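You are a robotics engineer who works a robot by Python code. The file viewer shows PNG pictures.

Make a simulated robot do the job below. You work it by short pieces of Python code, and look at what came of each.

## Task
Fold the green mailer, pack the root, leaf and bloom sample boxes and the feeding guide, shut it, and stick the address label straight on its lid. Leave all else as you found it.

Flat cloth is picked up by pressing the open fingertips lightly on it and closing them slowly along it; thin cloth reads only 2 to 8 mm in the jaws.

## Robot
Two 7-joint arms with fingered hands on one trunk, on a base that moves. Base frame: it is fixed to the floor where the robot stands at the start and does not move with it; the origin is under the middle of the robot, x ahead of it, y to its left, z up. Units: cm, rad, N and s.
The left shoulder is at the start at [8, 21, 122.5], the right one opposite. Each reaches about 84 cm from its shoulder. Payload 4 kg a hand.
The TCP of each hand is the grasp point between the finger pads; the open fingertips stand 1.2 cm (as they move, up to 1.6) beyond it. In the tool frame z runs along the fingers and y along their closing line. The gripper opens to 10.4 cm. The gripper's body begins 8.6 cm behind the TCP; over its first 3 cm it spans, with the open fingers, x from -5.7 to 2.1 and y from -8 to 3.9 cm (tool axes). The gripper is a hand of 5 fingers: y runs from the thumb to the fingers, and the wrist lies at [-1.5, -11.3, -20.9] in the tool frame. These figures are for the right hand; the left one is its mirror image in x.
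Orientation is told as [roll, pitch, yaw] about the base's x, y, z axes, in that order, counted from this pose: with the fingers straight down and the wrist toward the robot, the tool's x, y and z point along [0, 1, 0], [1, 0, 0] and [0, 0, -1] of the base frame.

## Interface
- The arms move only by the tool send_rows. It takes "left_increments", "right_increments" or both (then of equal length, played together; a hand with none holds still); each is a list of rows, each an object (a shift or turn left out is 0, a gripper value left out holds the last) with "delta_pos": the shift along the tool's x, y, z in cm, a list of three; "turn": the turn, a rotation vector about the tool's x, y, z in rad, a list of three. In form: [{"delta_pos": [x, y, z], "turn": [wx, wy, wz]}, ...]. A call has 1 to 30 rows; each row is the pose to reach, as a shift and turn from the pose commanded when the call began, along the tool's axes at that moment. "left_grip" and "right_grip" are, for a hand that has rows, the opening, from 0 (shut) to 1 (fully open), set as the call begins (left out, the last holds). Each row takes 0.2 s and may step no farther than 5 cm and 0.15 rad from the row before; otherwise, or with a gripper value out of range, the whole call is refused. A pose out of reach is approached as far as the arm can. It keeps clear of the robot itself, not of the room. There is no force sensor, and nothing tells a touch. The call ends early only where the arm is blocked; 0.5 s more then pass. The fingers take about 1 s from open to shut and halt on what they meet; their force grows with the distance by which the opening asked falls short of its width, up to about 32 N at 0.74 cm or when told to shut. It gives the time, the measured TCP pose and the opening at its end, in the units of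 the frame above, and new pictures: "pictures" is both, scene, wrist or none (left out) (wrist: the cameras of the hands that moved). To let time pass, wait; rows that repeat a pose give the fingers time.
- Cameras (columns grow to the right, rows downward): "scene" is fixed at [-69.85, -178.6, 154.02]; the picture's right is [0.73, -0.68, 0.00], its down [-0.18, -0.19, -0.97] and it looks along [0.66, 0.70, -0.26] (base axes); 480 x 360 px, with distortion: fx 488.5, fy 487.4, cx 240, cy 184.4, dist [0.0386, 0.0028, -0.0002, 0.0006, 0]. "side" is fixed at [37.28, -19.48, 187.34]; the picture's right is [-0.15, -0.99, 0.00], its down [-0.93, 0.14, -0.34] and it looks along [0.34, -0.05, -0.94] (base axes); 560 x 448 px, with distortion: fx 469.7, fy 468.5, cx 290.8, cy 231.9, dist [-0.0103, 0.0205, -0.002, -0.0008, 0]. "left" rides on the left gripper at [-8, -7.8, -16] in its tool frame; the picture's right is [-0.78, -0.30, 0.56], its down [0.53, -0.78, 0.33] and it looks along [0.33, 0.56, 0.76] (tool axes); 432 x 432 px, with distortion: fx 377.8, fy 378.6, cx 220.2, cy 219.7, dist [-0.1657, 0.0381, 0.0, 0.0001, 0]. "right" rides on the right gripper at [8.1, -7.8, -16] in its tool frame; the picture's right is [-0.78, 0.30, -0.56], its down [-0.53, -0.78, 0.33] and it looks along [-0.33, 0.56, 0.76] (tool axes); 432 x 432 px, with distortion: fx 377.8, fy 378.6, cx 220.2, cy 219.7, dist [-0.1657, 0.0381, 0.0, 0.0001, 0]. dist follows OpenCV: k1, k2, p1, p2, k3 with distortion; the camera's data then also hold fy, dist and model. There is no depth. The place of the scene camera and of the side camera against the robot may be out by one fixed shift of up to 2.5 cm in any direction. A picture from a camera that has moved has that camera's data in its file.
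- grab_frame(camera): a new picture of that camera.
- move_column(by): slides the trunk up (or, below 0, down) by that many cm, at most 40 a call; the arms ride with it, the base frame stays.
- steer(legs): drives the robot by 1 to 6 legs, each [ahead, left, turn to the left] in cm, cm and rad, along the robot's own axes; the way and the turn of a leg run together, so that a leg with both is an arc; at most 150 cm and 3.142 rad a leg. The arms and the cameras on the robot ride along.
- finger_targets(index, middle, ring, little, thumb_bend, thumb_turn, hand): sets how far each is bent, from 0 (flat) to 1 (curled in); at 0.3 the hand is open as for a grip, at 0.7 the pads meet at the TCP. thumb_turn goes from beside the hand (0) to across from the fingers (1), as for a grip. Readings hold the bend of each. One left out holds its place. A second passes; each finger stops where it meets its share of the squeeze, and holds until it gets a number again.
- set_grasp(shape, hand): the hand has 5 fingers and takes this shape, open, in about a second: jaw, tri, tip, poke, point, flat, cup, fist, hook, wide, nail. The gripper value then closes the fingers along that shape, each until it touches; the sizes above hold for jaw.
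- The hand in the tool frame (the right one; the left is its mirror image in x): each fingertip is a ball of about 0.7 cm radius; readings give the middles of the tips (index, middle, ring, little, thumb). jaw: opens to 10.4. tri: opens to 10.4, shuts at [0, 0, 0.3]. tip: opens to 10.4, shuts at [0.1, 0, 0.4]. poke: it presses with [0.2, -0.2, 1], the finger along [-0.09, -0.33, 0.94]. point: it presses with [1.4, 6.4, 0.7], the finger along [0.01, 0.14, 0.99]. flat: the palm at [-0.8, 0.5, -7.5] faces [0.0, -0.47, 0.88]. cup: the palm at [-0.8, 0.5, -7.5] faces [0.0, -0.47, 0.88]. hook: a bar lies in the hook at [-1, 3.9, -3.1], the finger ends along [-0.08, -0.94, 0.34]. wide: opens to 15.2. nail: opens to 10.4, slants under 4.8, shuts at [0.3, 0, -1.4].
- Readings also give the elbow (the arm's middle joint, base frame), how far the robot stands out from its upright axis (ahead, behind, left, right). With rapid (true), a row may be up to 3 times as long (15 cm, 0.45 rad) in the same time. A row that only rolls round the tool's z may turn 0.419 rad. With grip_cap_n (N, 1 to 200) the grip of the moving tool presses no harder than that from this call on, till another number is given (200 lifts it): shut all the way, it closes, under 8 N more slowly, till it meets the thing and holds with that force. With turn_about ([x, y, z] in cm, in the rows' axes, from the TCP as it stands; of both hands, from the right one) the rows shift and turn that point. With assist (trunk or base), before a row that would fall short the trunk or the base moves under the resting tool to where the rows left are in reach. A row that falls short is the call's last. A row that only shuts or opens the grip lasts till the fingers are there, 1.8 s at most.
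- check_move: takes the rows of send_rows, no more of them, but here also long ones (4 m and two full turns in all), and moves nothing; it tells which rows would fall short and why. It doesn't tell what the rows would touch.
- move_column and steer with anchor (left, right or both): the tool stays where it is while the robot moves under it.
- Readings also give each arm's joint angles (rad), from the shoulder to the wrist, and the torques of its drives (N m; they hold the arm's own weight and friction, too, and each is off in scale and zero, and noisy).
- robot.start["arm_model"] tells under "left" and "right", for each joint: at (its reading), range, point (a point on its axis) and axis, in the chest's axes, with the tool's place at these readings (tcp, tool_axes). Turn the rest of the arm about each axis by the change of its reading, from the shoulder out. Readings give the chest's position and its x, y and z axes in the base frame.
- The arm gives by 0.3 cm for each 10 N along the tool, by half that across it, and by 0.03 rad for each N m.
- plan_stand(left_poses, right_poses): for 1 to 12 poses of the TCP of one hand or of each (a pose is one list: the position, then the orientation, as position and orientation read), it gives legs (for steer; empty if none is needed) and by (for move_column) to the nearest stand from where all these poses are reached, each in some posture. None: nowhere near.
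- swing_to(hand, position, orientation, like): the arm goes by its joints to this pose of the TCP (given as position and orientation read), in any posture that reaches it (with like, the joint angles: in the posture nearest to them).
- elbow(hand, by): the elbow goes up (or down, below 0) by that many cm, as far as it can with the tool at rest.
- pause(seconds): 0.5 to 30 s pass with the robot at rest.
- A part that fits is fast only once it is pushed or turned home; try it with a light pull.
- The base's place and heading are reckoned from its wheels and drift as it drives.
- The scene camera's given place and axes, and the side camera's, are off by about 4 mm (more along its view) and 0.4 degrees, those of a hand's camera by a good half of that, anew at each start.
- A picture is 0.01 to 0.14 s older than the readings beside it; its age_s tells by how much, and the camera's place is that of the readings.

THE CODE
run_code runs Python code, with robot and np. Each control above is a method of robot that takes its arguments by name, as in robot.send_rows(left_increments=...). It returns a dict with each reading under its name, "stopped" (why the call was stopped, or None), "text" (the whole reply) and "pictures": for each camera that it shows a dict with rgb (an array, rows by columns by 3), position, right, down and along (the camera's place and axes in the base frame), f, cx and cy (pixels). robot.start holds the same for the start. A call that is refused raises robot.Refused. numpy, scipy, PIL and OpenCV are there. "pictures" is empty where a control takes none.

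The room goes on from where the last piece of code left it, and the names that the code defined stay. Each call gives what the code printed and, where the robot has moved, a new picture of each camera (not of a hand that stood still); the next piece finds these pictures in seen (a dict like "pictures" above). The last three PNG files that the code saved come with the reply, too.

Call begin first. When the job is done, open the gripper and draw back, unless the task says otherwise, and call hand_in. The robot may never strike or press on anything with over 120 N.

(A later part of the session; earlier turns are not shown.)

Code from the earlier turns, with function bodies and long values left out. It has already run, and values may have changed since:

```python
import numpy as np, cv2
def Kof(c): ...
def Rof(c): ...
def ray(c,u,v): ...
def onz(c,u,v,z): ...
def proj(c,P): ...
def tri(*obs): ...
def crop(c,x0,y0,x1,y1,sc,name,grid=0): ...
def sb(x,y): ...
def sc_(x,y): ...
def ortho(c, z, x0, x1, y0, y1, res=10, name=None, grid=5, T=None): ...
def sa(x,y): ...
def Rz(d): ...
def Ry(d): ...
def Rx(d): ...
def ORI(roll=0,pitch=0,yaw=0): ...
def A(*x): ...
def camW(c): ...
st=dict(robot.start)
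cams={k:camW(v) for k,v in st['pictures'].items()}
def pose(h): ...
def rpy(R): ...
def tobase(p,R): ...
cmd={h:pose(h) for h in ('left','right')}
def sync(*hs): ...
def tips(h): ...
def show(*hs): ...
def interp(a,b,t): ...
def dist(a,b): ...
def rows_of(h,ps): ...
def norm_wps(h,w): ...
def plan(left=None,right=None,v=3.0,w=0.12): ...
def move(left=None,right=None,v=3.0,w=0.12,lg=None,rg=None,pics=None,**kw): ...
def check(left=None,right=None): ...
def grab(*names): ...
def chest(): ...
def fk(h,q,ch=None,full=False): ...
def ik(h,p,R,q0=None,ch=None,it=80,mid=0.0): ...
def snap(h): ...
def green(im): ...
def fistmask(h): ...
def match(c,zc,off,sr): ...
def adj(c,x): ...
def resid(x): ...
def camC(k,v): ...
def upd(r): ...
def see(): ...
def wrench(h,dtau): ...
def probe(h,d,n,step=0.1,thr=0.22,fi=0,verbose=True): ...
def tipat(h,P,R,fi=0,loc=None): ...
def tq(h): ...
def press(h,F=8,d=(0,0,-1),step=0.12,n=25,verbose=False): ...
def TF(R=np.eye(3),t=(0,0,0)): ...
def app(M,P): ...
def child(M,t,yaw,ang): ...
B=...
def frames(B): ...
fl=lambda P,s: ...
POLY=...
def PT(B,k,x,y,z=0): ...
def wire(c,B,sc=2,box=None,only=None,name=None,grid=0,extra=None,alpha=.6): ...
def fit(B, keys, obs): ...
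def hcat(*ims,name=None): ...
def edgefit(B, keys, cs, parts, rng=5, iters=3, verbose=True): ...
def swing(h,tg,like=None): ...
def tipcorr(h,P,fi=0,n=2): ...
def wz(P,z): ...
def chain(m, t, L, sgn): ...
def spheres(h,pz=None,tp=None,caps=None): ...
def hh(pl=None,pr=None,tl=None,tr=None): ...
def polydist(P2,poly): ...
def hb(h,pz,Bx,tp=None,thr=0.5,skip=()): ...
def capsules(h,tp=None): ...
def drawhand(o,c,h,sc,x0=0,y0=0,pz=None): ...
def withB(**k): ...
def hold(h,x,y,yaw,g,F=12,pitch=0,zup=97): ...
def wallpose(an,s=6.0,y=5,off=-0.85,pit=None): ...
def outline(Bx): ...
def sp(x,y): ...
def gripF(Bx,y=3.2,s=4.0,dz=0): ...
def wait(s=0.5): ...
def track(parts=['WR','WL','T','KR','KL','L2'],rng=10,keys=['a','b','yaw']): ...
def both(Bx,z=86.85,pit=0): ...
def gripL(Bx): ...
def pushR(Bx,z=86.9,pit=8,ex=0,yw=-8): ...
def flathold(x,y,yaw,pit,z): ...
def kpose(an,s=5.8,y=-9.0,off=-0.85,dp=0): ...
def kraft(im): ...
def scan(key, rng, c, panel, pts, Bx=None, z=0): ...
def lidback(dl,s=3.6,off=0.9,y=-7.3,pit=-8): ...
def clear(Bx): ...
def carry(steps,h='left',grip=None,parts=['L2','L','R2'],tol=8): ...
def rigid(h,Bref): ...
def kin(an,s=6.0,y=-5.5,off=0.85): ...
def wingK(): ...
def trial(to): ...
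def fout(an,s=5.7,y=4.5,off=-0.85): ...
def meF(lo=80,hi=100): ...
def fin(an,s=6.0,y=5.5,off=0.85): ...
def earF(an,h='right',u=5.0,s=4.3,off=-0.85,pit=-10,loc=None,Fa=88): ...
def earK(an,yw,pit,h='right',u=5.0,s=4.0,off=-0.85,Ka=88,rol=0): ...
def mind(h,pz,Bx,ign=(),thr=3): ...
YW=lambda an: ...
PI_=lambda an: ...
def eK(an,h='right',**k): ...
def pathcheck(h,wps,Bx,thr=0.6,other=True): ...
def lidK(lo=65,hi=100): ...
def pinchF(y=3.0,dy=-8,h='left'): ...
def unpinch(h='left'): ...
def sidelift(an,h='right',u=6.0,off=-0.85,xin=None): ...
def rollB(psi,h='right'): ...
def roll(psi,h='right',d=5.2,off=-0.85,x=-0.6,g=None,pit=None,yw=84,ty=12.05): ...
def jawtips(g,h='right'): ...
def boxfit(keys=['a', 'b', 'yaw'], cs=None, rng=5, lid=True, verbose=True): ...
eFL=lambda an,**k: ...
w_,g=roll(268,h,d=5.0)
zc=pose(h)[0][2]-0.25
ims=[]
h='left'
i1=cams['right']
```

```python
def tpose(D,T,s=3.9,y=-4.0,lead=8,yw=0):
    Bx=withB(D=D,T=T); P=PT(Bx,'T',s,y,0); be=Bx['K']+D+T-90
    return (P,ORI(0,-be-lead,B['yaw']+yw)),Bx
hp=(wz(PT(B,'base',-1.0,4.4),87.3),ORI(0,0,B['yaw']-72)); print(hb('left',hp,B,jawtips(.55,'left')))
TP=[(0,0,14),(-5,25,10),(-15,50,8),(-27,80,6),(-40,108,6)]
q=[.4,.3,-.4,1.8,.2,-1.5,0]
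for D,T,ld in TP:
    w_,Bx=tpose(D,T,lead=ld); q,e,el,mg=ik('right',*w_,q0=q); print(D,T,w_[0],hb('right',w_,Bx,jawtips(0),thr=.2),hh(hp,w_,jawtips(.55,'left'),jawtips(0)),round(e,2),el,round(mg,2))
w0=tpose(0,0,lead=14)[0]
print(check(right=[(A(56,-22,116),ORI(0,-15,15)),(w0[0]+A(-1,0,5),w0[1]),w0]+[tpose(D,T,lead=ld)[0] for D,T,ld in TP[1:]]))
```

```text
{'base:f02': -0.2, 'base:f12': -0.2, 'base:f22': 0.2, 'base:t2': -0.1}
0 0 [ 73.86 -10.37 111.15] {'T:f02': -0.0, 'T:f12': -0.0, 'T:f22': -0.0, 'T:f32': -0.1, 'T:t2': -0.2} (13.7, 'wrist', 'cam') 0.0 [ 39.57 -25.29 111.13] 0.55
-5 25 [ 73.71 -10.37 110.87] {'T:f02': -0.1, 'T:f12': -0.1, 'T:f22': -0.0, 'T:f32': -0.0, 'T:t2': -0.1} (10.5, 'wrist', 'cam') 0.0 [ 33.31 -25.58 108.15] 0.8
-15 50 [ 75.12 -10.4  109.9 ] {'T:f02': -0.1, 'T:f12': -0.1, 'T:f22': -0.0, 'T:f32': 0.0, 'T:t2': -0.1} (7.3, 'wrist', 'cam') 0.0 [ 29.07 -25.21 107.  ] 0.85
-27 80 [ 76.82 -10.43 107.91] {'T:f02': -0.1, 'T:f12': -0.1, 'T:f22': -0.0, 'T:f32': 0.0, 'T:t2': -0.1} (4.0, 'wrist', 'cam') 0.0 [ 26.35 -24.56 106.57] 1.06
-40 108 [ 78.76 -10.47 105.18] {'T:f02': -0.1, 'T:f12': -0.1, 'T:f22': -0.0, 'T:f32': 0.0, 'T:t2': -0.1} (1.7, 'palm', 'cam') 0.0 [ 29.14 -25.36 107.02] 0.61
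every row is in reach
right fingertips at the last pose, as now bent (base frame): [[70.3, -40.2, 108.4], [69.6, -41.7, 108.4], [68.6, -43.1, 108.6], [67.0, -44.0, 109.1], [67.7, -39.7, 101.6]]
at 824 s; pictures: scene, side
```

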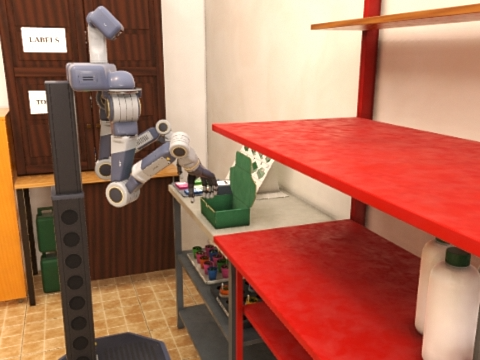

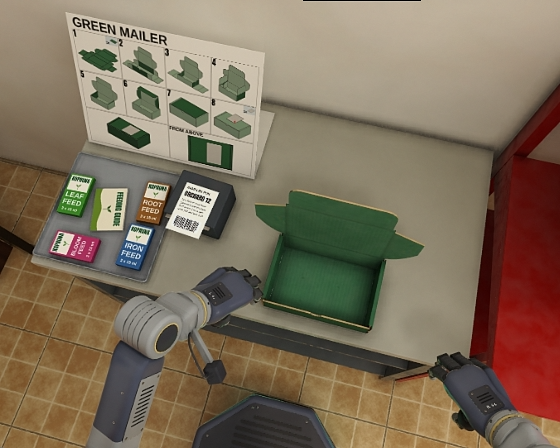

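```python
hold('left',-1.0,5.0,-72,0.48,F=18,zup=101); track(['T','WR'],4)
w0=tpose(0,0,y=-5.8,lead=14)[0]
move(right=cmd['right'],rg=0.35)
wp=[(A(56,-24,116),ORI(0,-15,15)),(w0[0]+A(-1,0,5.5),w0[1]),w0]
if pathcheck('right',wp,B):
    move(right=wp,v=2.5,pics='wrist'); i0=cams['right']
    move(right=cmd['right'],rg=0.0,grip_cap_n=200); wait(); print(st['right_finger_gap'])
    move(right=[tpose(D,T,y=-5.8,lead=ld)[0] for D,T,ld in [(-2,12,12)]+TP[1:3]],v=0.7,w=0.06,pics='wrist'); grab('side')
    b1=withB(D=-15,T=50); show()
    hcat(wire(i0,B,1.2),wire(cams['right'],b1,1.2),wire(cams['side'],b1,2.4,(220,150,460,370)),name='a.png')
```

```text
left pressed [-2.4  0.9 18.1] steps 11 tips z [87.   87.03 87.37 88.67 87.14] cmd [64.45 -1.18 86.36]
{'a': 65.32, 'b': -6.26, 'yaw': -0.82} n 91 med 0.22
right hits {} hands (14.9, 'wrist', 'cam')
every row is in reach
0.0
left p [64.72 -1.35 87.45] rpy [  0.5  -0.2 -73. ] err [ 0.27 -0.16  1.09] [-0.1 -0.6  0.1] gap 4.99 elb [ 33.  17. 108.] q [-0.2   0.39 -0.03  1.12  0.6  -1.21 -1.17]
right p [ 74.85 -12.02 110.52] rpy [ -0.2 -39.5  -0.2] err [-0.24  0.18  0.62] [-0.2 -0.   0.5] gap 0.0 elb [ 31. -30. 108.] q [ 0.61  0.37 -1.16  1.75 -0.54 -0.84  0.87]
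at 847 s; pictures: scene, right, left, side, a.png
```

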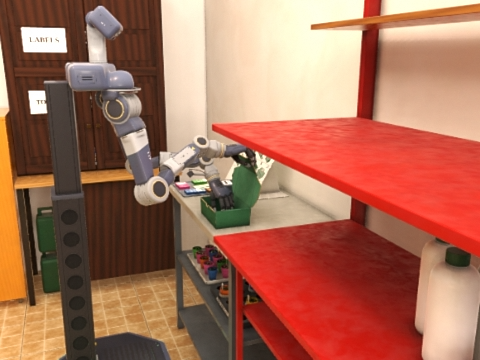

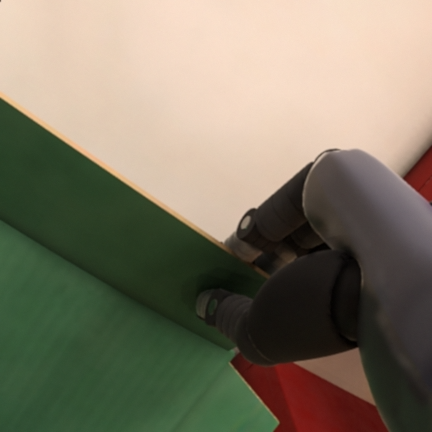

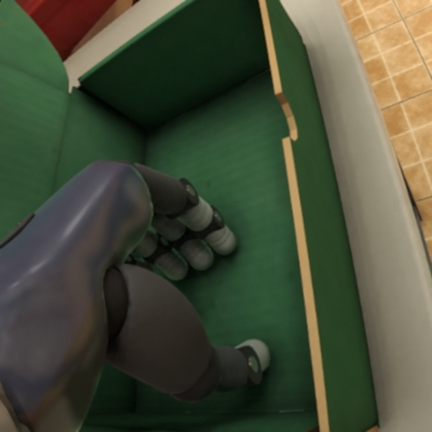

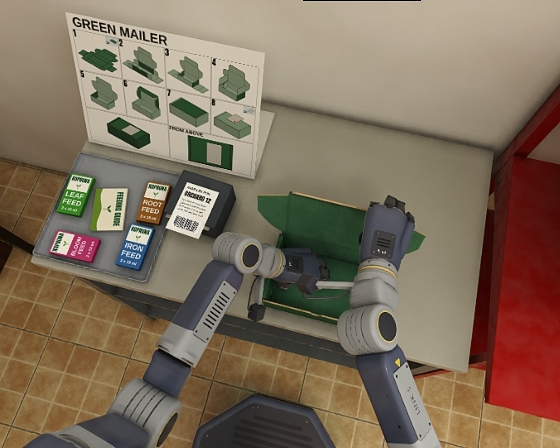

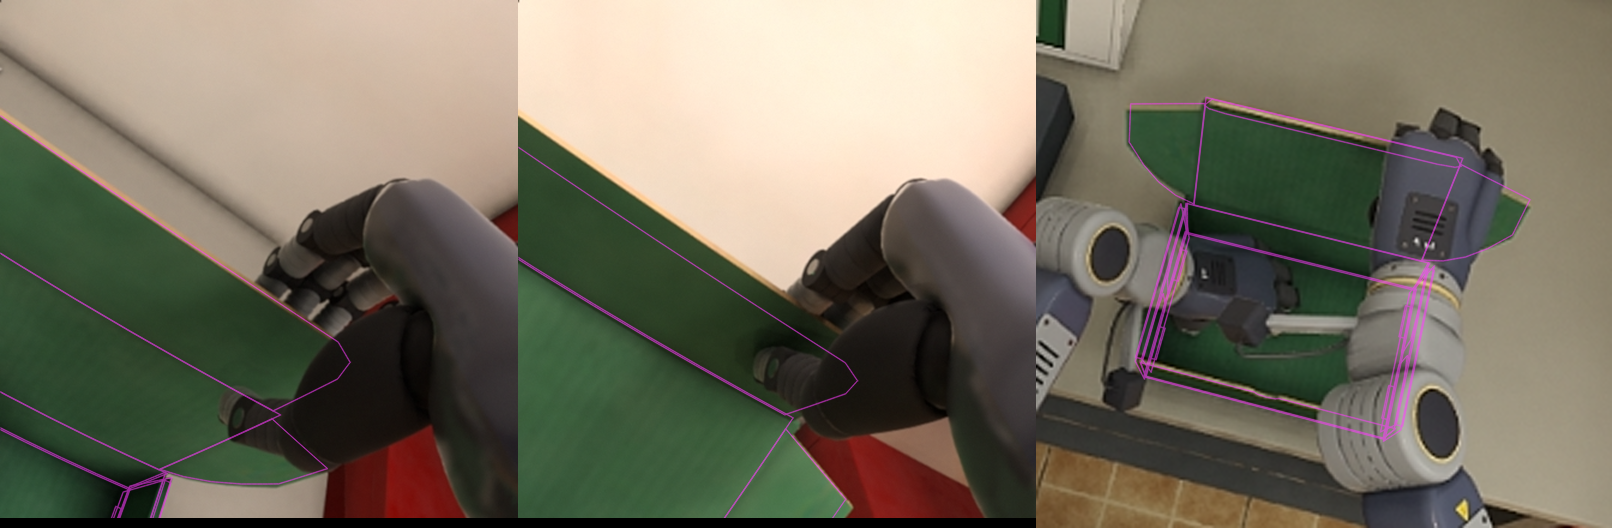

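```python
ims=[]
for D,T,ld in [(-20,62,13),(-27,80,13),(-34,95,13),(-40,110,13)]:
    w_,Bx=tpose(D,T,y=-5.8,lead=ld,s=4.0); w_=(w_[0]+A(0,0,0.3),w_[1]); print(hh(pose('left'),w_))
    ok=move(right=w_,v=0.7,w=0.06,pics='wrist'); e=pose('right')[0]-cmd['right'][0]; print(D,T,e)
    if not ok or np.linalg.norm(e)>1.0: break
grab('side','scene')
hcat(wire(cams['right'],Bx,1.2),wire(cams['side'],Bx,2.4,(220,150,460,370)),wire(cams['scene'],Bx,4,(190,130,300,240)),name='a.png');
```

```text
(7.2, 'wrist', 'cam')
-20 62 [-0.14  0.19  0.31]
(4.9, 'cam', 'cam')
-27 80 [-0.01  0.14  0.42]
(4.3, 'cam', 'cam')
-34 95 [-0.02  0.09  0.26]
(1.3, 'palm', 'cam')
-40 110 [-0.02  0.18  0.39]
at 852 s; pictures: scene, right, side, a.png
```

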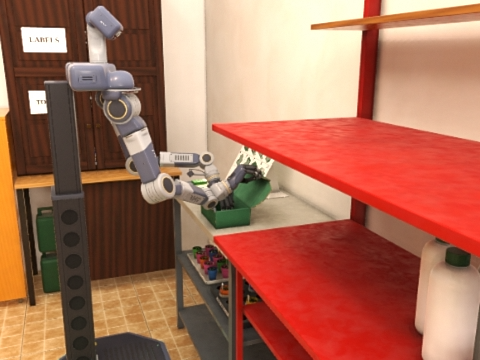

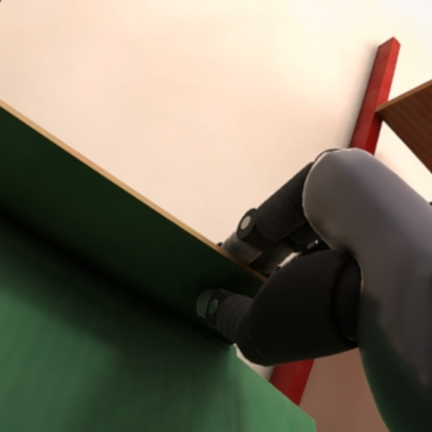

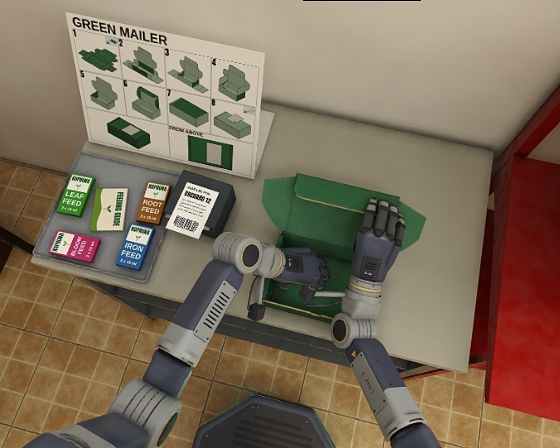

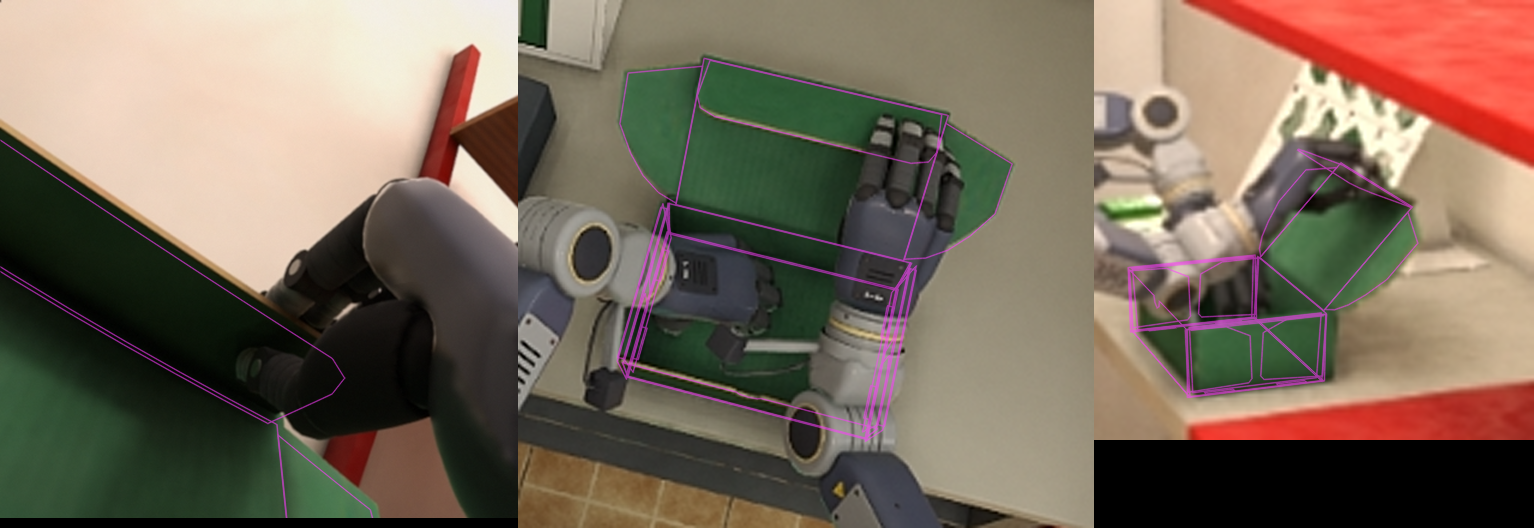

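```python
W=[tpose(D,T,y=-5.8,lead=ld,s=4.0)[0] for D,T,ld in [(-30,90,8),(-18,72,2)]]
move(right=[(p+A(0,0,.2),R) for p,R in W],v=0.7,w=0.06); move(right=cmd['right'],rg=0.35); wait()
p,R=cmd['right']; move(right=(p-R[:,2]*6,R),v=1.5); move(right=(A(54,-26,106),ORI(0,-15,25)),v=2.5,pics='wrist'); grab('side','left')
B.update(D=-15,T=70); edgefit(B,['D'],[cams['side']],['WL','WR'],10,4)
B['T']=scan('T',np.arange(40,100,.5),cams['side'],'T',[(6.5,-7.5),(6.5,7.5)])[0]; print(B['T'])
hcat(wire(cams['right'],B,1.3),wire(cams['side'],B,2.5,(220,150,460,370)),name='a.png');
```

```text
{'D': -16.71} n 66 med 0.47
70.7
at 861 s; pictures: scene, right, side, a.png
```

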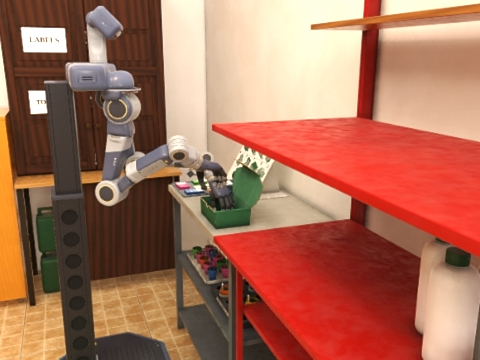

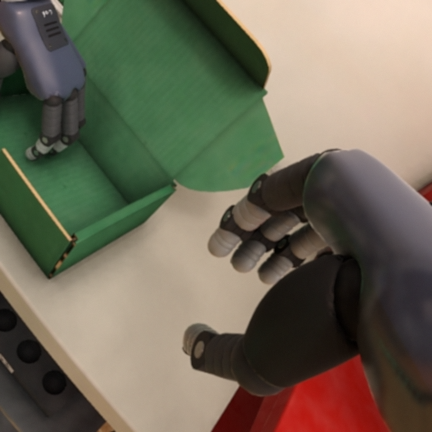

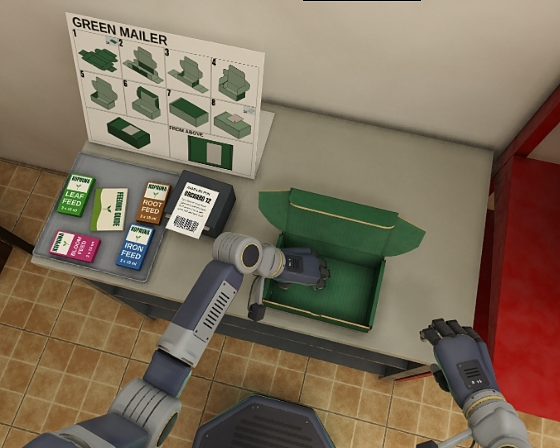

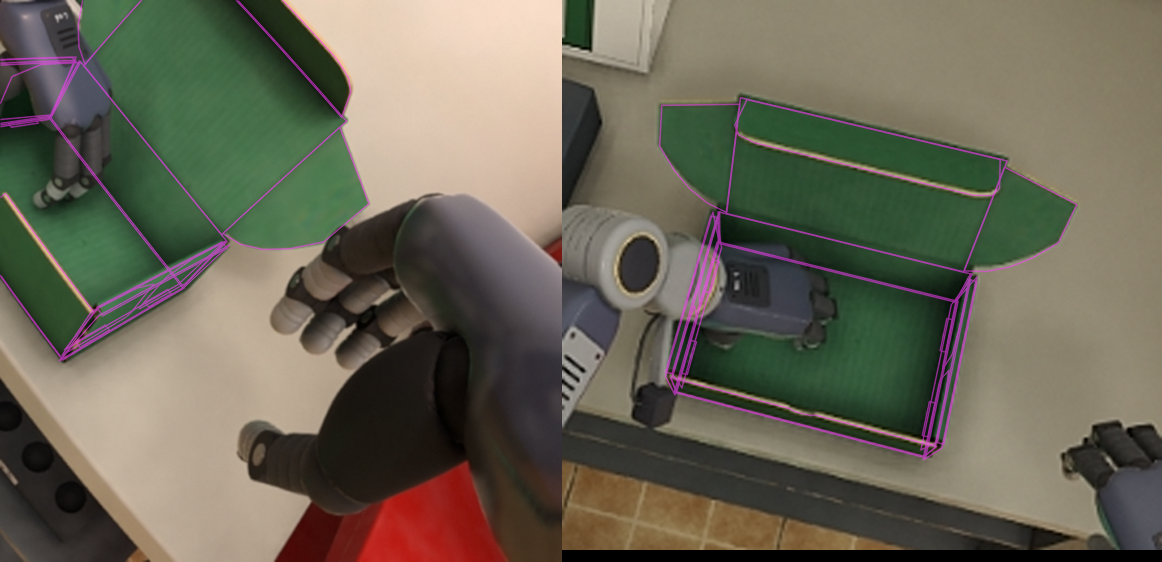

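```python
move(left=cmd['left'][0]+A(0,0,2.2),v=0.6)
R=ORI(0,0,B['yaw']-78); P=PT(B,'base',-1.0,1.6); print(hb('left',(wz(P,87.3),R),withB(D=3),jawtips(1,'left')))
move(left=(wz(P,88.6),R),v=1); move(left=cmd['left'],lg=1.0); move(left=wz(P,88.0)); press('left',32,step=0.2); track(['WR'],4)
upd(robot.set_grasp(shape='point',hand='right')); upd(robot.finger_targets(index=0.05,hand='right')); locI=np.array(st['right_fingertips'][0])
DW=lambda w: np.interp(w,[0,15,35,60,90,127],[-16.7,-11,-3,-3,-10,-19])
def wingp(w,h='right',u=None,s=7.4,off=-0.85,yw=68,pit=-8,D=None):
    k='WR' if h=='right' else 'WL'; sg=1 if h=='right' else -1
    Bx=withB(D=DW(w) if D is None else D,**{k:w}); P=PT(Bx,k,np.interp(w,[0,60],[4.8,4.4]) if u is None else u,sg*s,off)
    return tipat(h,P,ORI(0,pit,B['yaw']+sg*yw),loc=locI*[sg,1,1]),Bx
for w in (0,20,45,70,90,110,127):
    w_,Bx=wingp(w); print(w,hb('right',w_,Bx,thr=.5),hh(pose('left'),w_),ik('right',*w_)[1:])
wp=[wingp(0,u=8.3,off=3)[0],wingp(0,u=8.3,off=-2.6)[0],wingp(0,u=5,off=-2.4)[0]]
pathcheck('right',wp,B)
```

```text
{'base:f02': -0.2, 'base:f12': -0.2, 'base:f22': 0.2, 'base:t2': -0.1, 'T:wrist': -0.1}
left pressed [-5.8  5.5 34.4] steps 14 tips z [87.11 87.13 87.46 89.4  86.89] cmd [64.34 -4.64 85.1 ]
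{'a': 67.12, 'b': -5.08, 'yaw': -7.34} n 37 med 0.21
0 {'WR:f01': -0.9, 'WR:f02': -0.8} (14.4, 'f20', 'f02') (np.float64(0.0007096327942431666), array([ 39.93, -29.99, 112.65]), 0.4571320881900227)
20 {'WR:f01': -0.3, 'WR:f02': -0.2} (13.4, 'f20', 'f02') (np.float64(0.0036316114416985804), array([ 37.96, -29.2 , 111.17]), 0.3917347621905345)
45 {'WR:f01': 0.3, 'WR:f02': 0.0} (12.0, 'f20', 'f02') (np.float64(0.00034773413154232775), array([ 35.87, -28.13, 109.83]), 0.3530689681225314)
70 {'WR:f02': 0.0} (11.0, 'f20', 'f02') (np.float64(0.006110299987179922), array([ 34.93, -27.44, 109.28]), 0.35449200560670446)
90 {'WR:f02': 0.0} (10.4, 'f30', 'f02') (np.float64(0.0049531514519474355), array([ 34.87, -27.13, 109.2 ]), 0.37221841517722876)
110 {'WR:f02': 0.0} (9.6, 'palm', 'f02') (np.float64(0.0056281158911416825), array([ 35.27, -26.96, 109.35]), 0.40316704923547686)
127 {'WR:f02': 0.0} (9.1, 'palm', 'f02') (np.float64(0.013649108870857386), array([ 35.94, -26.92, 109.65]), 0.43876949766866136)
right hits {'WR:f01': 0.4} hands (15.1, 'f20', 'f02')
every row is in reach
at 882 s; pictures: scene, right, left, side
```

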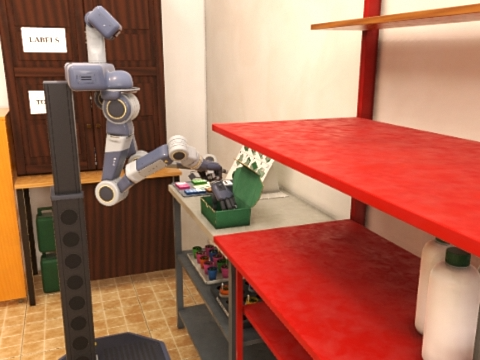

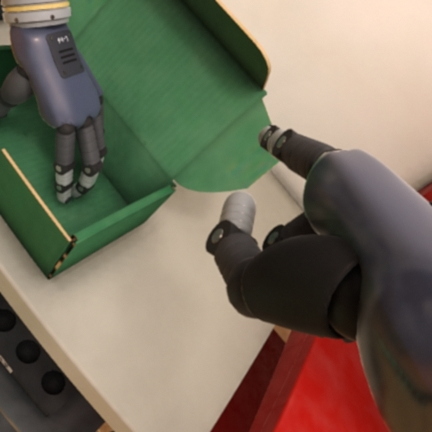

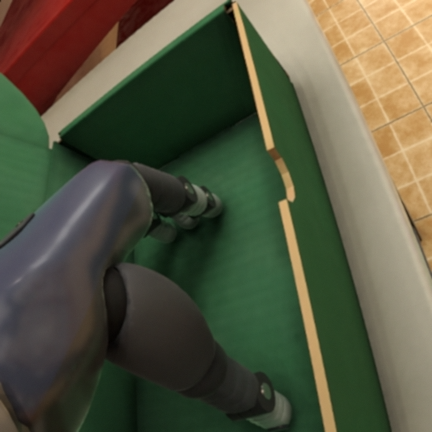

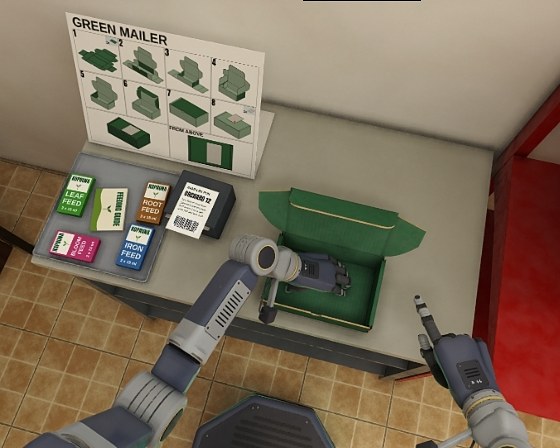

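```python
B.update(a=65.33,b=-6.23,yaw=-1.0); b=dict(B); grab('side'); edgefit(b,['a','b','yaw'],[cams['side']],['F','L','R'],3,3)
wp=[wingp(0,u=8.3,off=3)[0],wingp(0,u=8.3,off=-2.8)[0],wingp(0,u=5,off=-2.6)[0]]
if pathcheck('right',wp,B):
    move(right=wp,v=2,w=0.1,pics='wrist'); ims=[wire(cams['right'],B,1.05)]
    for ws in ((10,22,35),(50,65,80),(95,110,120,130)):
        move(right=[wingp(w)[0] for w in ws],v=0.7,pics='wrist'); ims.append(wire(cams['right'],wingp(ws[-1])[1],1.05))
    grab('side'); hcat(*ims,name='a.png'); wire(cams['side'],wingp(130)[1],2.5,(220,150,460,370),name='b.png'); show()
```

```text
{'a': 65.49, 'b': -6.27, 'yaw': -0.62} n 130 med 0.54
right hits {'WR:f01': 0.6} hands (15.1, 'f20', 'f02')
every row is in reach
left p [64.64 -4.94 87.2 ] rpy [  1.1  -1.8 -78.9] err [ 0.3 -0.3  2.1] [-1.6 -1.5 -0. ] gap 9.87 elb [ 35.  16. 109.] q [-0.25  0.45 -0.06  1.02  0.66 -1.18 -1.24]
right p [ 69.48 -23.06  98.55] rpy [ 0.4 -8.2 66.8] err [ 0.02 -0.11 -0.01] [ 0.3  0.3 -0.2] gap 5.33 elb [ 38. -28. 110.] q [ 0.29  0.58  0.02  1.17  0.77 -1.64 -1.38]
at 892 s; pictures: scene, right, left, side, a.png, b.png
```

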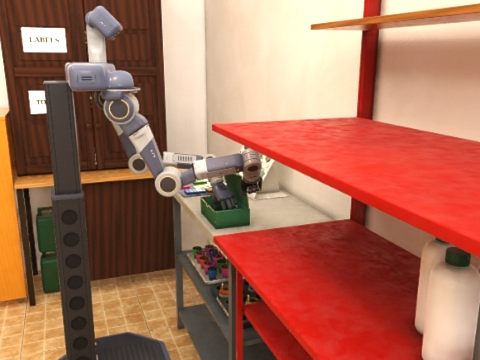

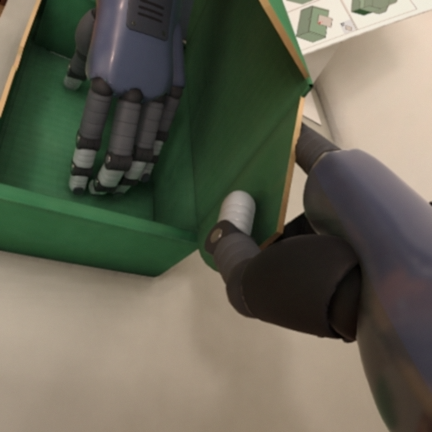

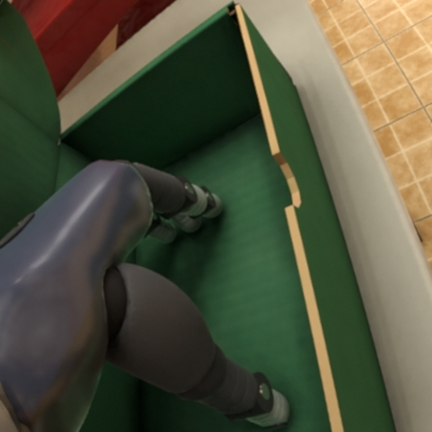

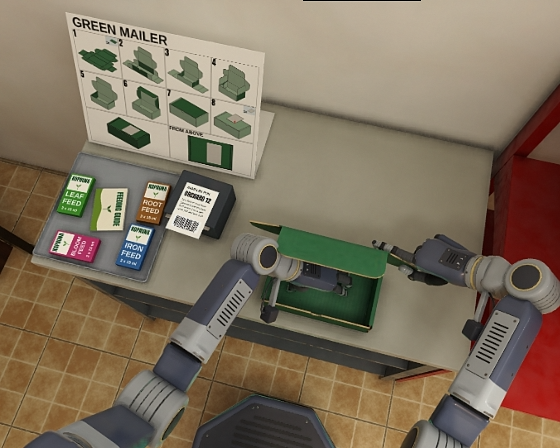

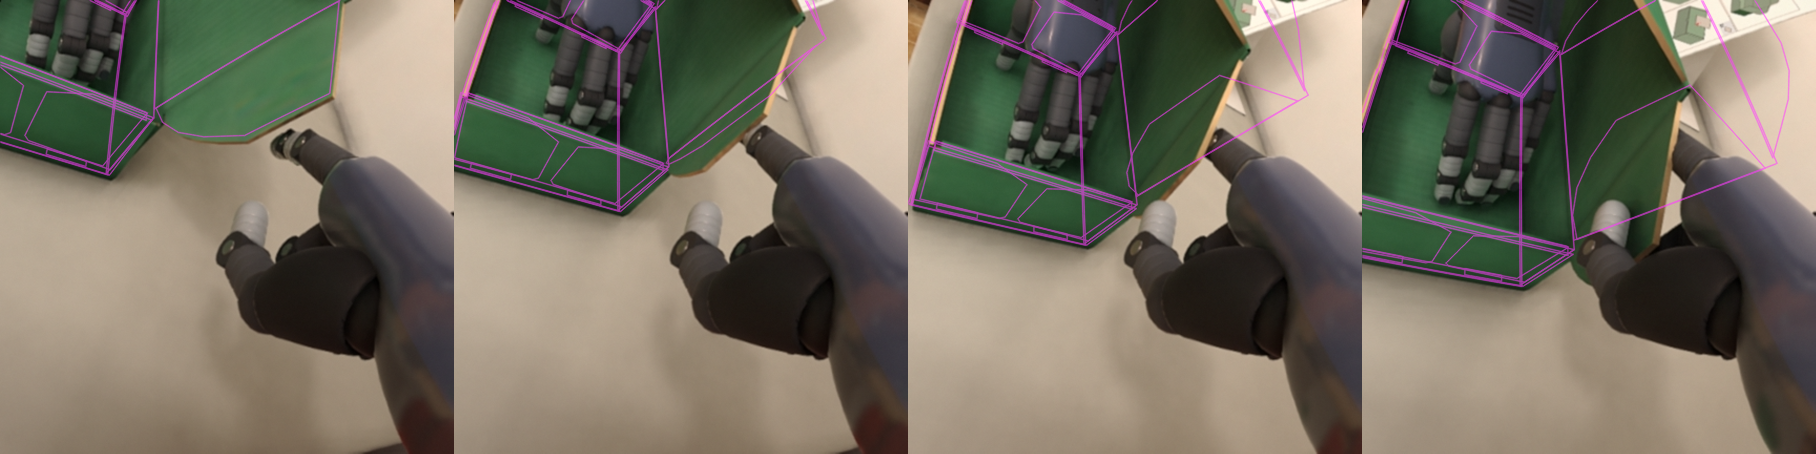

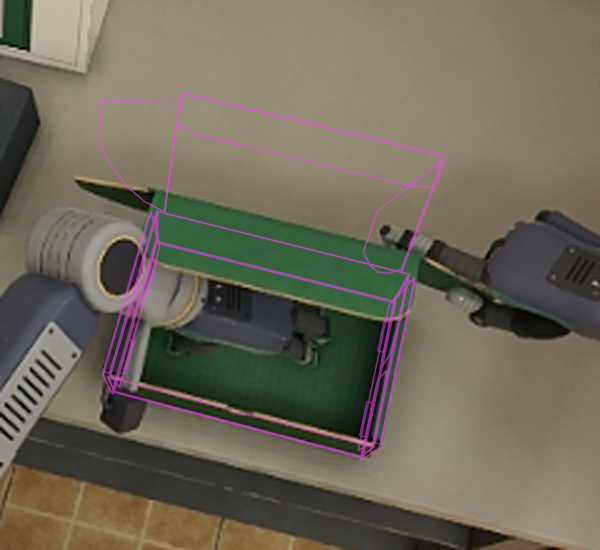

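```python
move(right=[wingp(90)[0],wingp(45)[0],wingp(0,u=5,off=-2.8)[0],wingp(0,u=9,off=-2.8)[0],wingp(0,u=9.5,off=3)[0]],v=1.0)
move(right=(A(58,-30,101),ORI(0,-8,35)),v=2,pics='wrist'); wait(); grab('side','right')
B.update(D=-5); edgefit(B,['D'],[cams['side']],['WL'],14,4); edgefit(B,['WR'],[cams['side'],cams['right']],['WR'],8,3)
print(scan('T',np.arange(40,100,.5),cams['side'],'T',[(6.5,-7.5),(6.5,7.5)]))
hcat(wire(cams['right'],B,1.3),wire(cams['side'],B,2.5,(220,150,460,370)),name='a.png');
```

```text
{'D': 9.77} n 33 med 0.53
{'WR': 6.79} n 65 med 0.58
(53.4, 0.22)
at 904 s; pictures: scene, right, left, side, a.png
```

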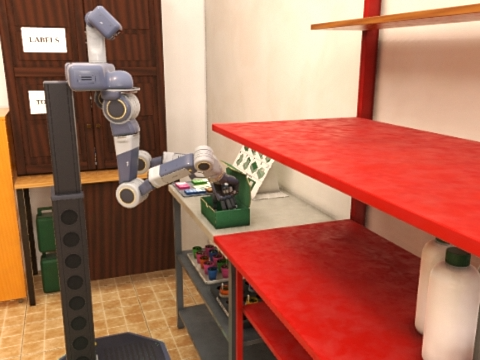

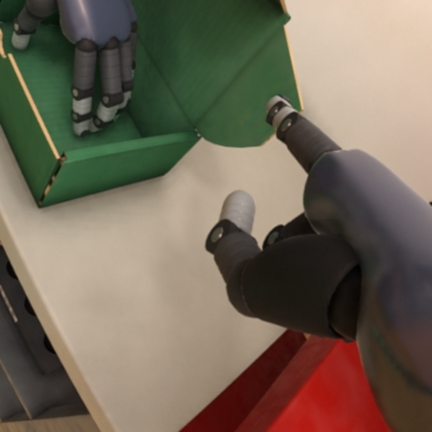

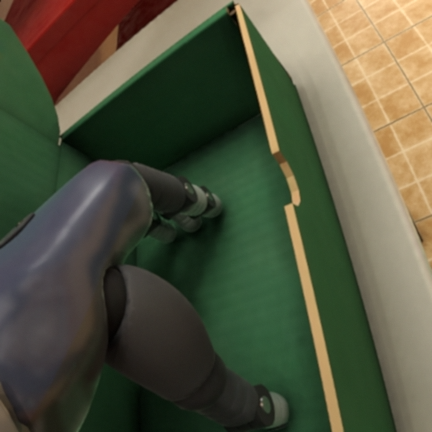

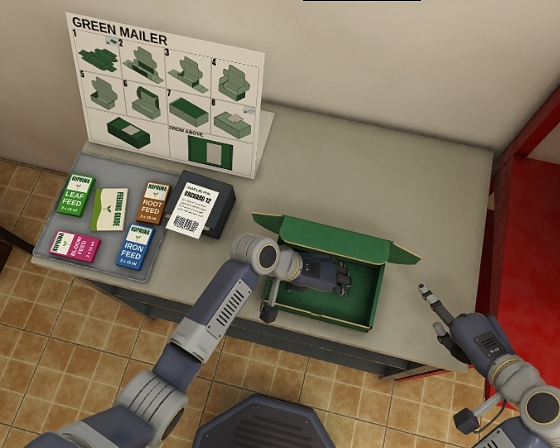

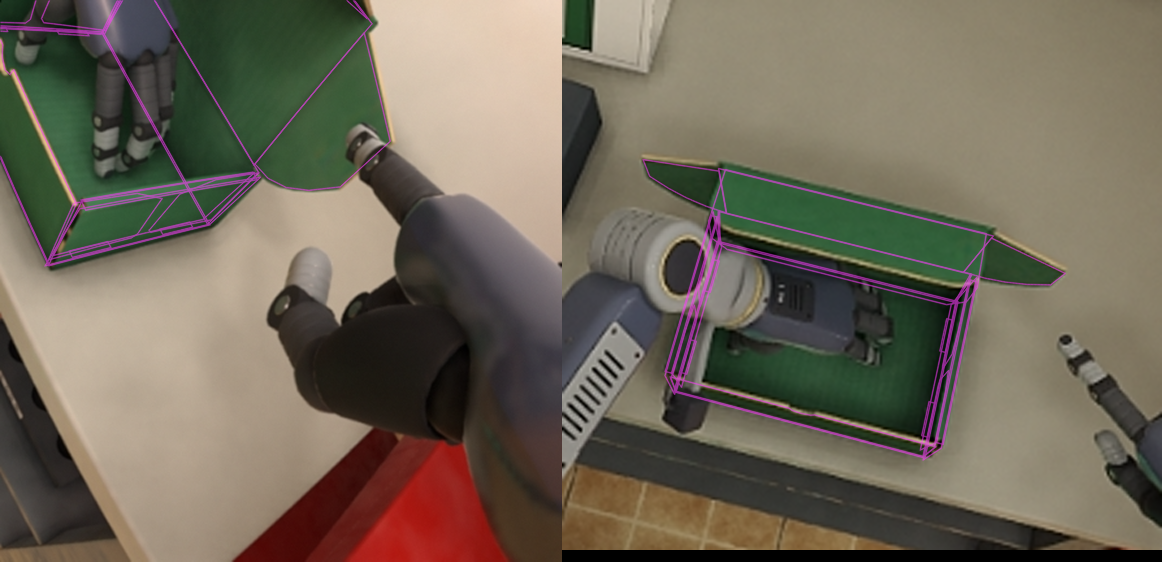

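```python
def wing2(w,h='right',D=None,yw=30,pit=-8,s=8.3,back=0.0):
    k='WR' if h=='right' else 'WL'; sg=1 if h=='right' else -1
    Bx=withB(D=B['D'] if D is None else D,**{k:w}); R=ORI(0,pit,B['yaw']+sg*yw)
    f=Rz(B['yaw']+sg*yw)@A(np.cos(.38),0,-np.sin(.38)); n=Rz(B['yaw']+sg*yw)@A(0,-sg,0)
    P1=PT(Bx,k,6.05,sg*s,0)+n*(0.8+back)+f*1.7
    P2=PT(Bx,k,4.5,sg*(s-.6),-0.85-back)
    t=np.clip((w-35)/35,0,1)
    return tipat(h,P1*(1-t)+P2*t,R,loc=locI*[sg,1,1]),Bx
for w in (7,25,45,60,75,90,110,128):
    w_,Bx=wing2(w); print(w,hb('right',w_,Bx,thr=.4),hh(pose('left'),w_))
w0=wing2(7,back=1.6)[0]; wp=[(w0[0]+A(-5,-2,0),w0[1]),w0]
def meas(h,w):
    k='WR' if h=='right' else 'WL'; o='WL' if h=='right' else 'WR'; grab('side'); b=withB(**{k:w}); edgefit(b,['D'],[cams['side']],[o,'T'],8,3,verbose=False); return b
if pathcheck('right',wp,B):
    move(right=wp,v=2); ims=[]
    for w in (20,35,50):
        move(right=wing2(w)[0],v=0.6,pics='wrist'); b=meas('right',w); print(w,b['D']); ims.append(wire(cams['right'],b,1.1))
    hcat(*ims,name='a.png'); wire(cams['side'],b,2.5,(220,150,460,370),name='b.png')
```

```text
7 {'WR:f01': -0.2, 'WR:f02': 0.2} (14.4, 'f20', 'f02')
25 {'WR:f01': -0.2, 'WR:f02': 0.1} (13.5, 'f20', 'f02')
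45 {'WR:f01': -0.3, 'WR:f02': -0.1} (12.2, 'f10', 'f02')
60 {'WR:f01': -0.3, 'WR:f02': -0.6} (11.3, 'f10', 'f02')
75 {'WR:f01': -0.1, 'WR:f02': -0.7} (10.7, 'f10', 'f02')
90 {'WR:f01': 0.0, 'WR:f02': -0.8} (9.8, 'palm', 'f02')
110 {'WR:f01': 0.2, 'WR:f02': -0.7} (8.5, 'palm', 'f02')
128 {'WR:f01': 0.4, 'WR:f02': -0.7} (7.5, 'palm', 'f02')
right hits {} hands (15.7, 'f20', 'f02')
every row is in reach
20 7.623955545829317
35 8.072026165107282
50 8.014946403472798
at 916 s; pictures: scene, right, side, a.png, b.png
```

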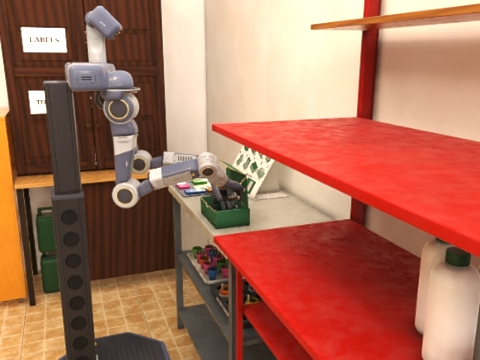

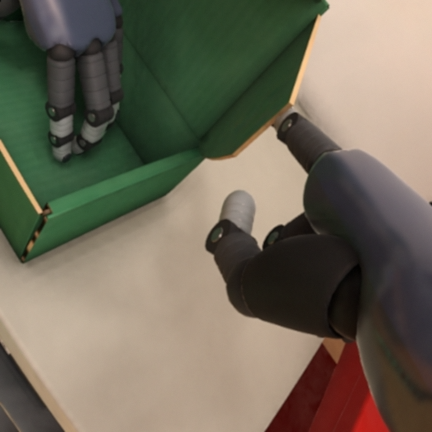

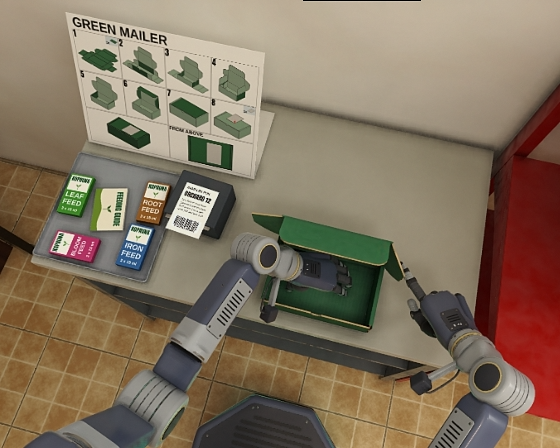

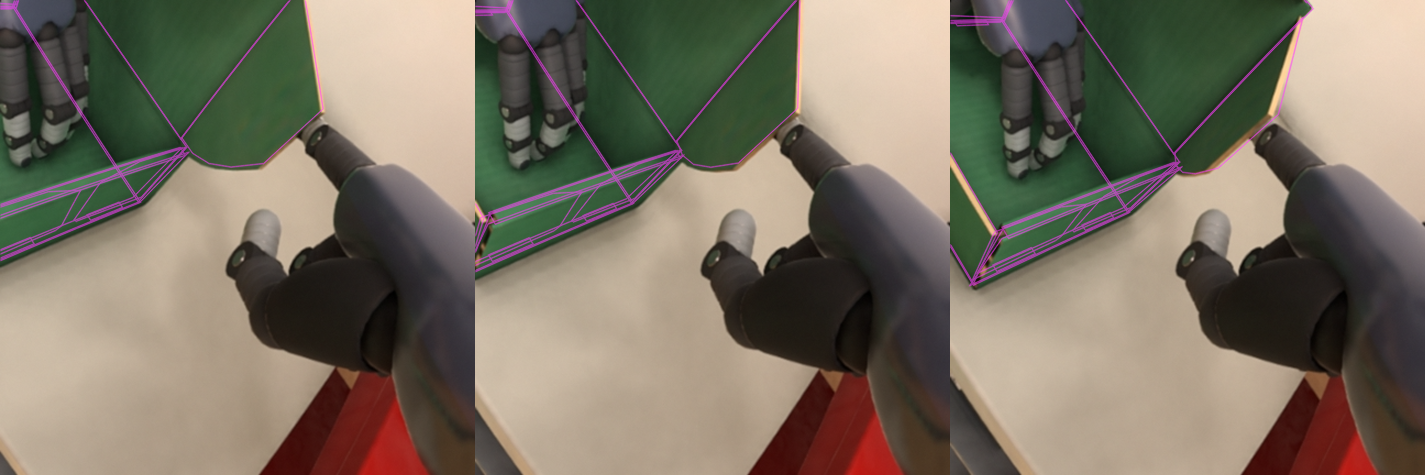

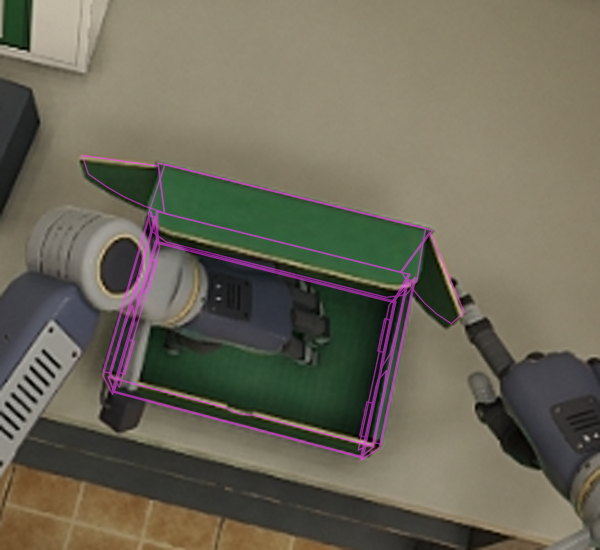

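```python
import inspect
print(B)
show()
print(locI)
```

```text
{'a': 65.33, 'b': -6.23, 'yaw': -1.0, 'z': 86.3, 'F': 88, 'K': 86.5, 'FL': 90, 'FR': 90, 'KL': 90, 'KR': 90, 'L': 87, 'R': 87, 'L1': 90.0, 'L2': 90.0, 'R1': 90.0, 'R2': 90.0, 'D': 9.772594864077009, 'WL': 0, 'WR': 6.789401846667424, 'T': 70.7, 'pitch': 0, 'roll': 0}
left p [64.63 -4.98 87.3 ] rpy [  1.2  -1.8 -79.2] err [ 0.29 -0.34  2.2 ] [-1.5 -1.5 -0.3] gap 9.46 elb [ 35.  16. 108.] q [-0.25  0.46 -0.06  1.02  0.66 -1.18 -1.24]
right p [ 61.58 -25.51  97.48] rpy [ 0.1 -8.  28.8] err [-0.04 -0.09  0.04] [ 0.1  0.1 -0.2] gap 5.63 elb [ 24. -23. 106.] q [ 0.31  0.07  0.06  1.78  0.59 -1.33 -0.87]
[ 1.12  9.27 -1.99]
at 916 s; pictures: none, as the robot has not moved
```

```python
grab('side','right','left','scene')
hcat(crop('side',130,60,400,330,2.4,'a.png'), name='h.png') if False else None
crop('side',130,60,430,360,3,'a.png')
for w in [65,80,95,110,120,128]:
    pz,Bx=wing2(w); print(w,pz[0].round(1),hb('right',pz,Bx),hh(pr=pz))
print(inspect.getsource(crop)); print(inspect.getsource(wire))
```

```text
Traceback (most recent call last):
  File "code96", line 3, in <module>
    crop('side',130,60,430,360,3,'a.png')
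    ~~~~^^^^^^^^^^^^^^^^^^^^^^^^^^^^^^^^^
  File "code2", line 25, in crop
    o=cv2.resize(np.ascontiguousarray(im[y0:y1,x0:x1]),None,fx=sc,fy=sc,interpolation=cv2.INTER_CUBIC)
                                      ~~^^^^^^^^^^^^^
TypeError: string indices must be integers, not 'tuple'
at 921 s; pictures: none, as the robot has not moved
```

```python
crop(cams['side'],130,60,430,360,3,'a.png')
for w in [65,80,95,110,120,128]:
    pz,Bx=wing2(w); print(w,pz[0].round(1),hb('right',pz,Bx),hh(pr=pz))
```

```text
65 [ 60.8 -24.4  97.4] {'WR:f01': -0.2, 'WR:f02': -0.5} (12.8, 'palm', 'f02')
80 [ 60.3 -23.3  97.4] {'WR:f01': -0.0, 'WR:f02': -0.7} (11.9, 'palm', 'f02')
95 [ 60.  -22.2  97.4] {'WR:f01': 0.1, 'WR:f02': -0.8} (10.9, 'palm', 'f02')
110 [ 60.1 -21.   97.4] {'WR:f01': 0.2, 'WR:f02': -0.7} (10.1, 'palm', 'f02')
120 [ 60.3 -20.2  97.4] {'WR:f01': 0.3, 'WR:f02': -0.7} (9.6, 'palm', 'f02')
128 [ 60.6 -19.6  97.4] {'WR:f01': 0.4, 'WR:f02': -0.7} (9.3, 'palm', 'f02')
at 921 s; pictures: a.png
```

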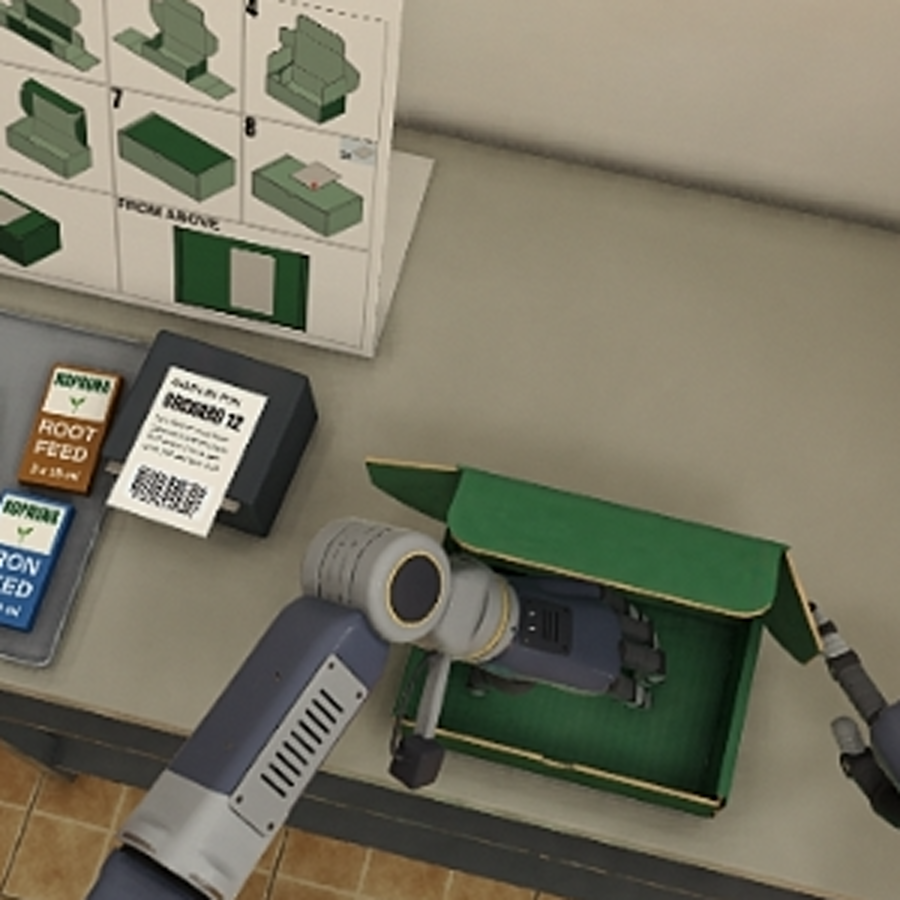

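```python
move(right=[wing2(w)[0] for w in (58,65,72,80,88,95)],v=0.6,pics='wrist')
grab('side')
hcat(wire(cams['side'],withB(WR=95),3,(230,180,430,360)),wire(cams['right'],withB(WR=95),1.25),name='a.png')
show()
```

```text
left p [64.64 -5.   87.32] rpy [  1.3  -2.  -79.2] err [ 0.29 -0.36  2.22] [-1.7 -1.6 -0.4] gap 9.46 elb [ 35.  16. 108.] q [-0.25  0.46 -0.06  1.02  0.66 -1.18 -1.25]
right p [ 59.95 -22.3   97.4 ] rpy [ 0.2 -7.8 28.5] err [-0.09 -0.14  0.02] [ 0.1  0.2 -0.5] gap 6.23 elb [ 22. -23. 107.] q [ 0.26 -0.01  0.01  1.86  0.55 -1.28 -0.79]
at 926 s; pictures: scene, right, side, a.png
```

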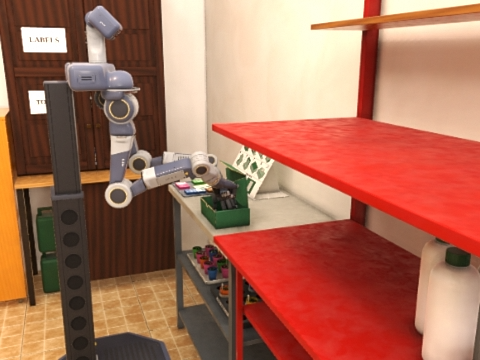

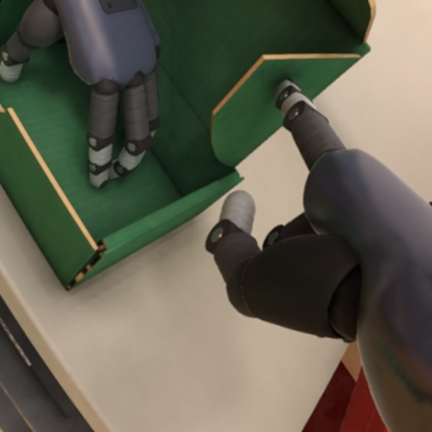

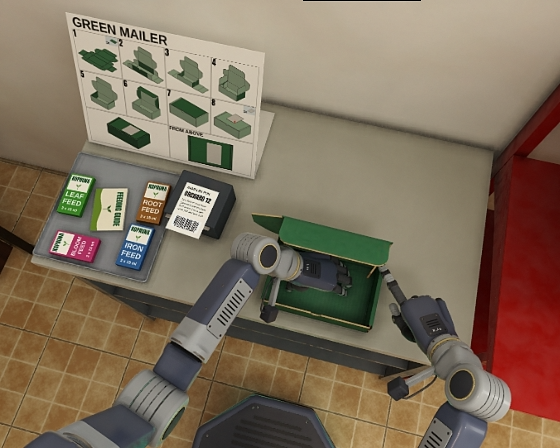

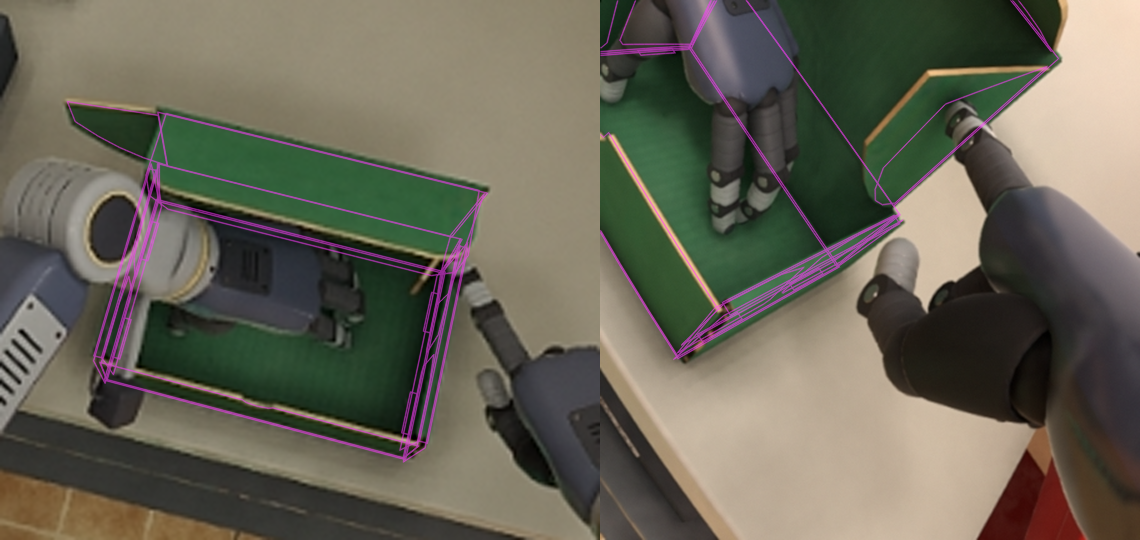

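```python
print(POLY['WR'], POLY['T'], POLY['D'])
hcat(*[wire(cams['right'],withB(WR=w),1.5,(150,0,432,260),only=['WR','D']) for w in (105,112,119)],name='a.png')
hcat(*[wire(cams['side'],withB(WR=w),5,(340,220,410,310),only=['WR','D']) for w in (105,112,119)],name='b.png')
```

```text
[(0, 0.15), (1.7, 0.75), (3.3, 2.0), (4.7, 3.8), (6.05, 6.3), (6.05, 11.0), (0, 13.1)] [(0, -9.65), (4.6, -9.65), (5.9, -9.1), (6.5, -7.8), (6.5, 7.8), (5.9, 9.1), (4.6, 9.65), (0, 9.65)] [(0, -10.15), (13.8, -10.15), (13.8, 10.15), (0, 10.15)]
at 926 s; pictures: a.png, b.png
```

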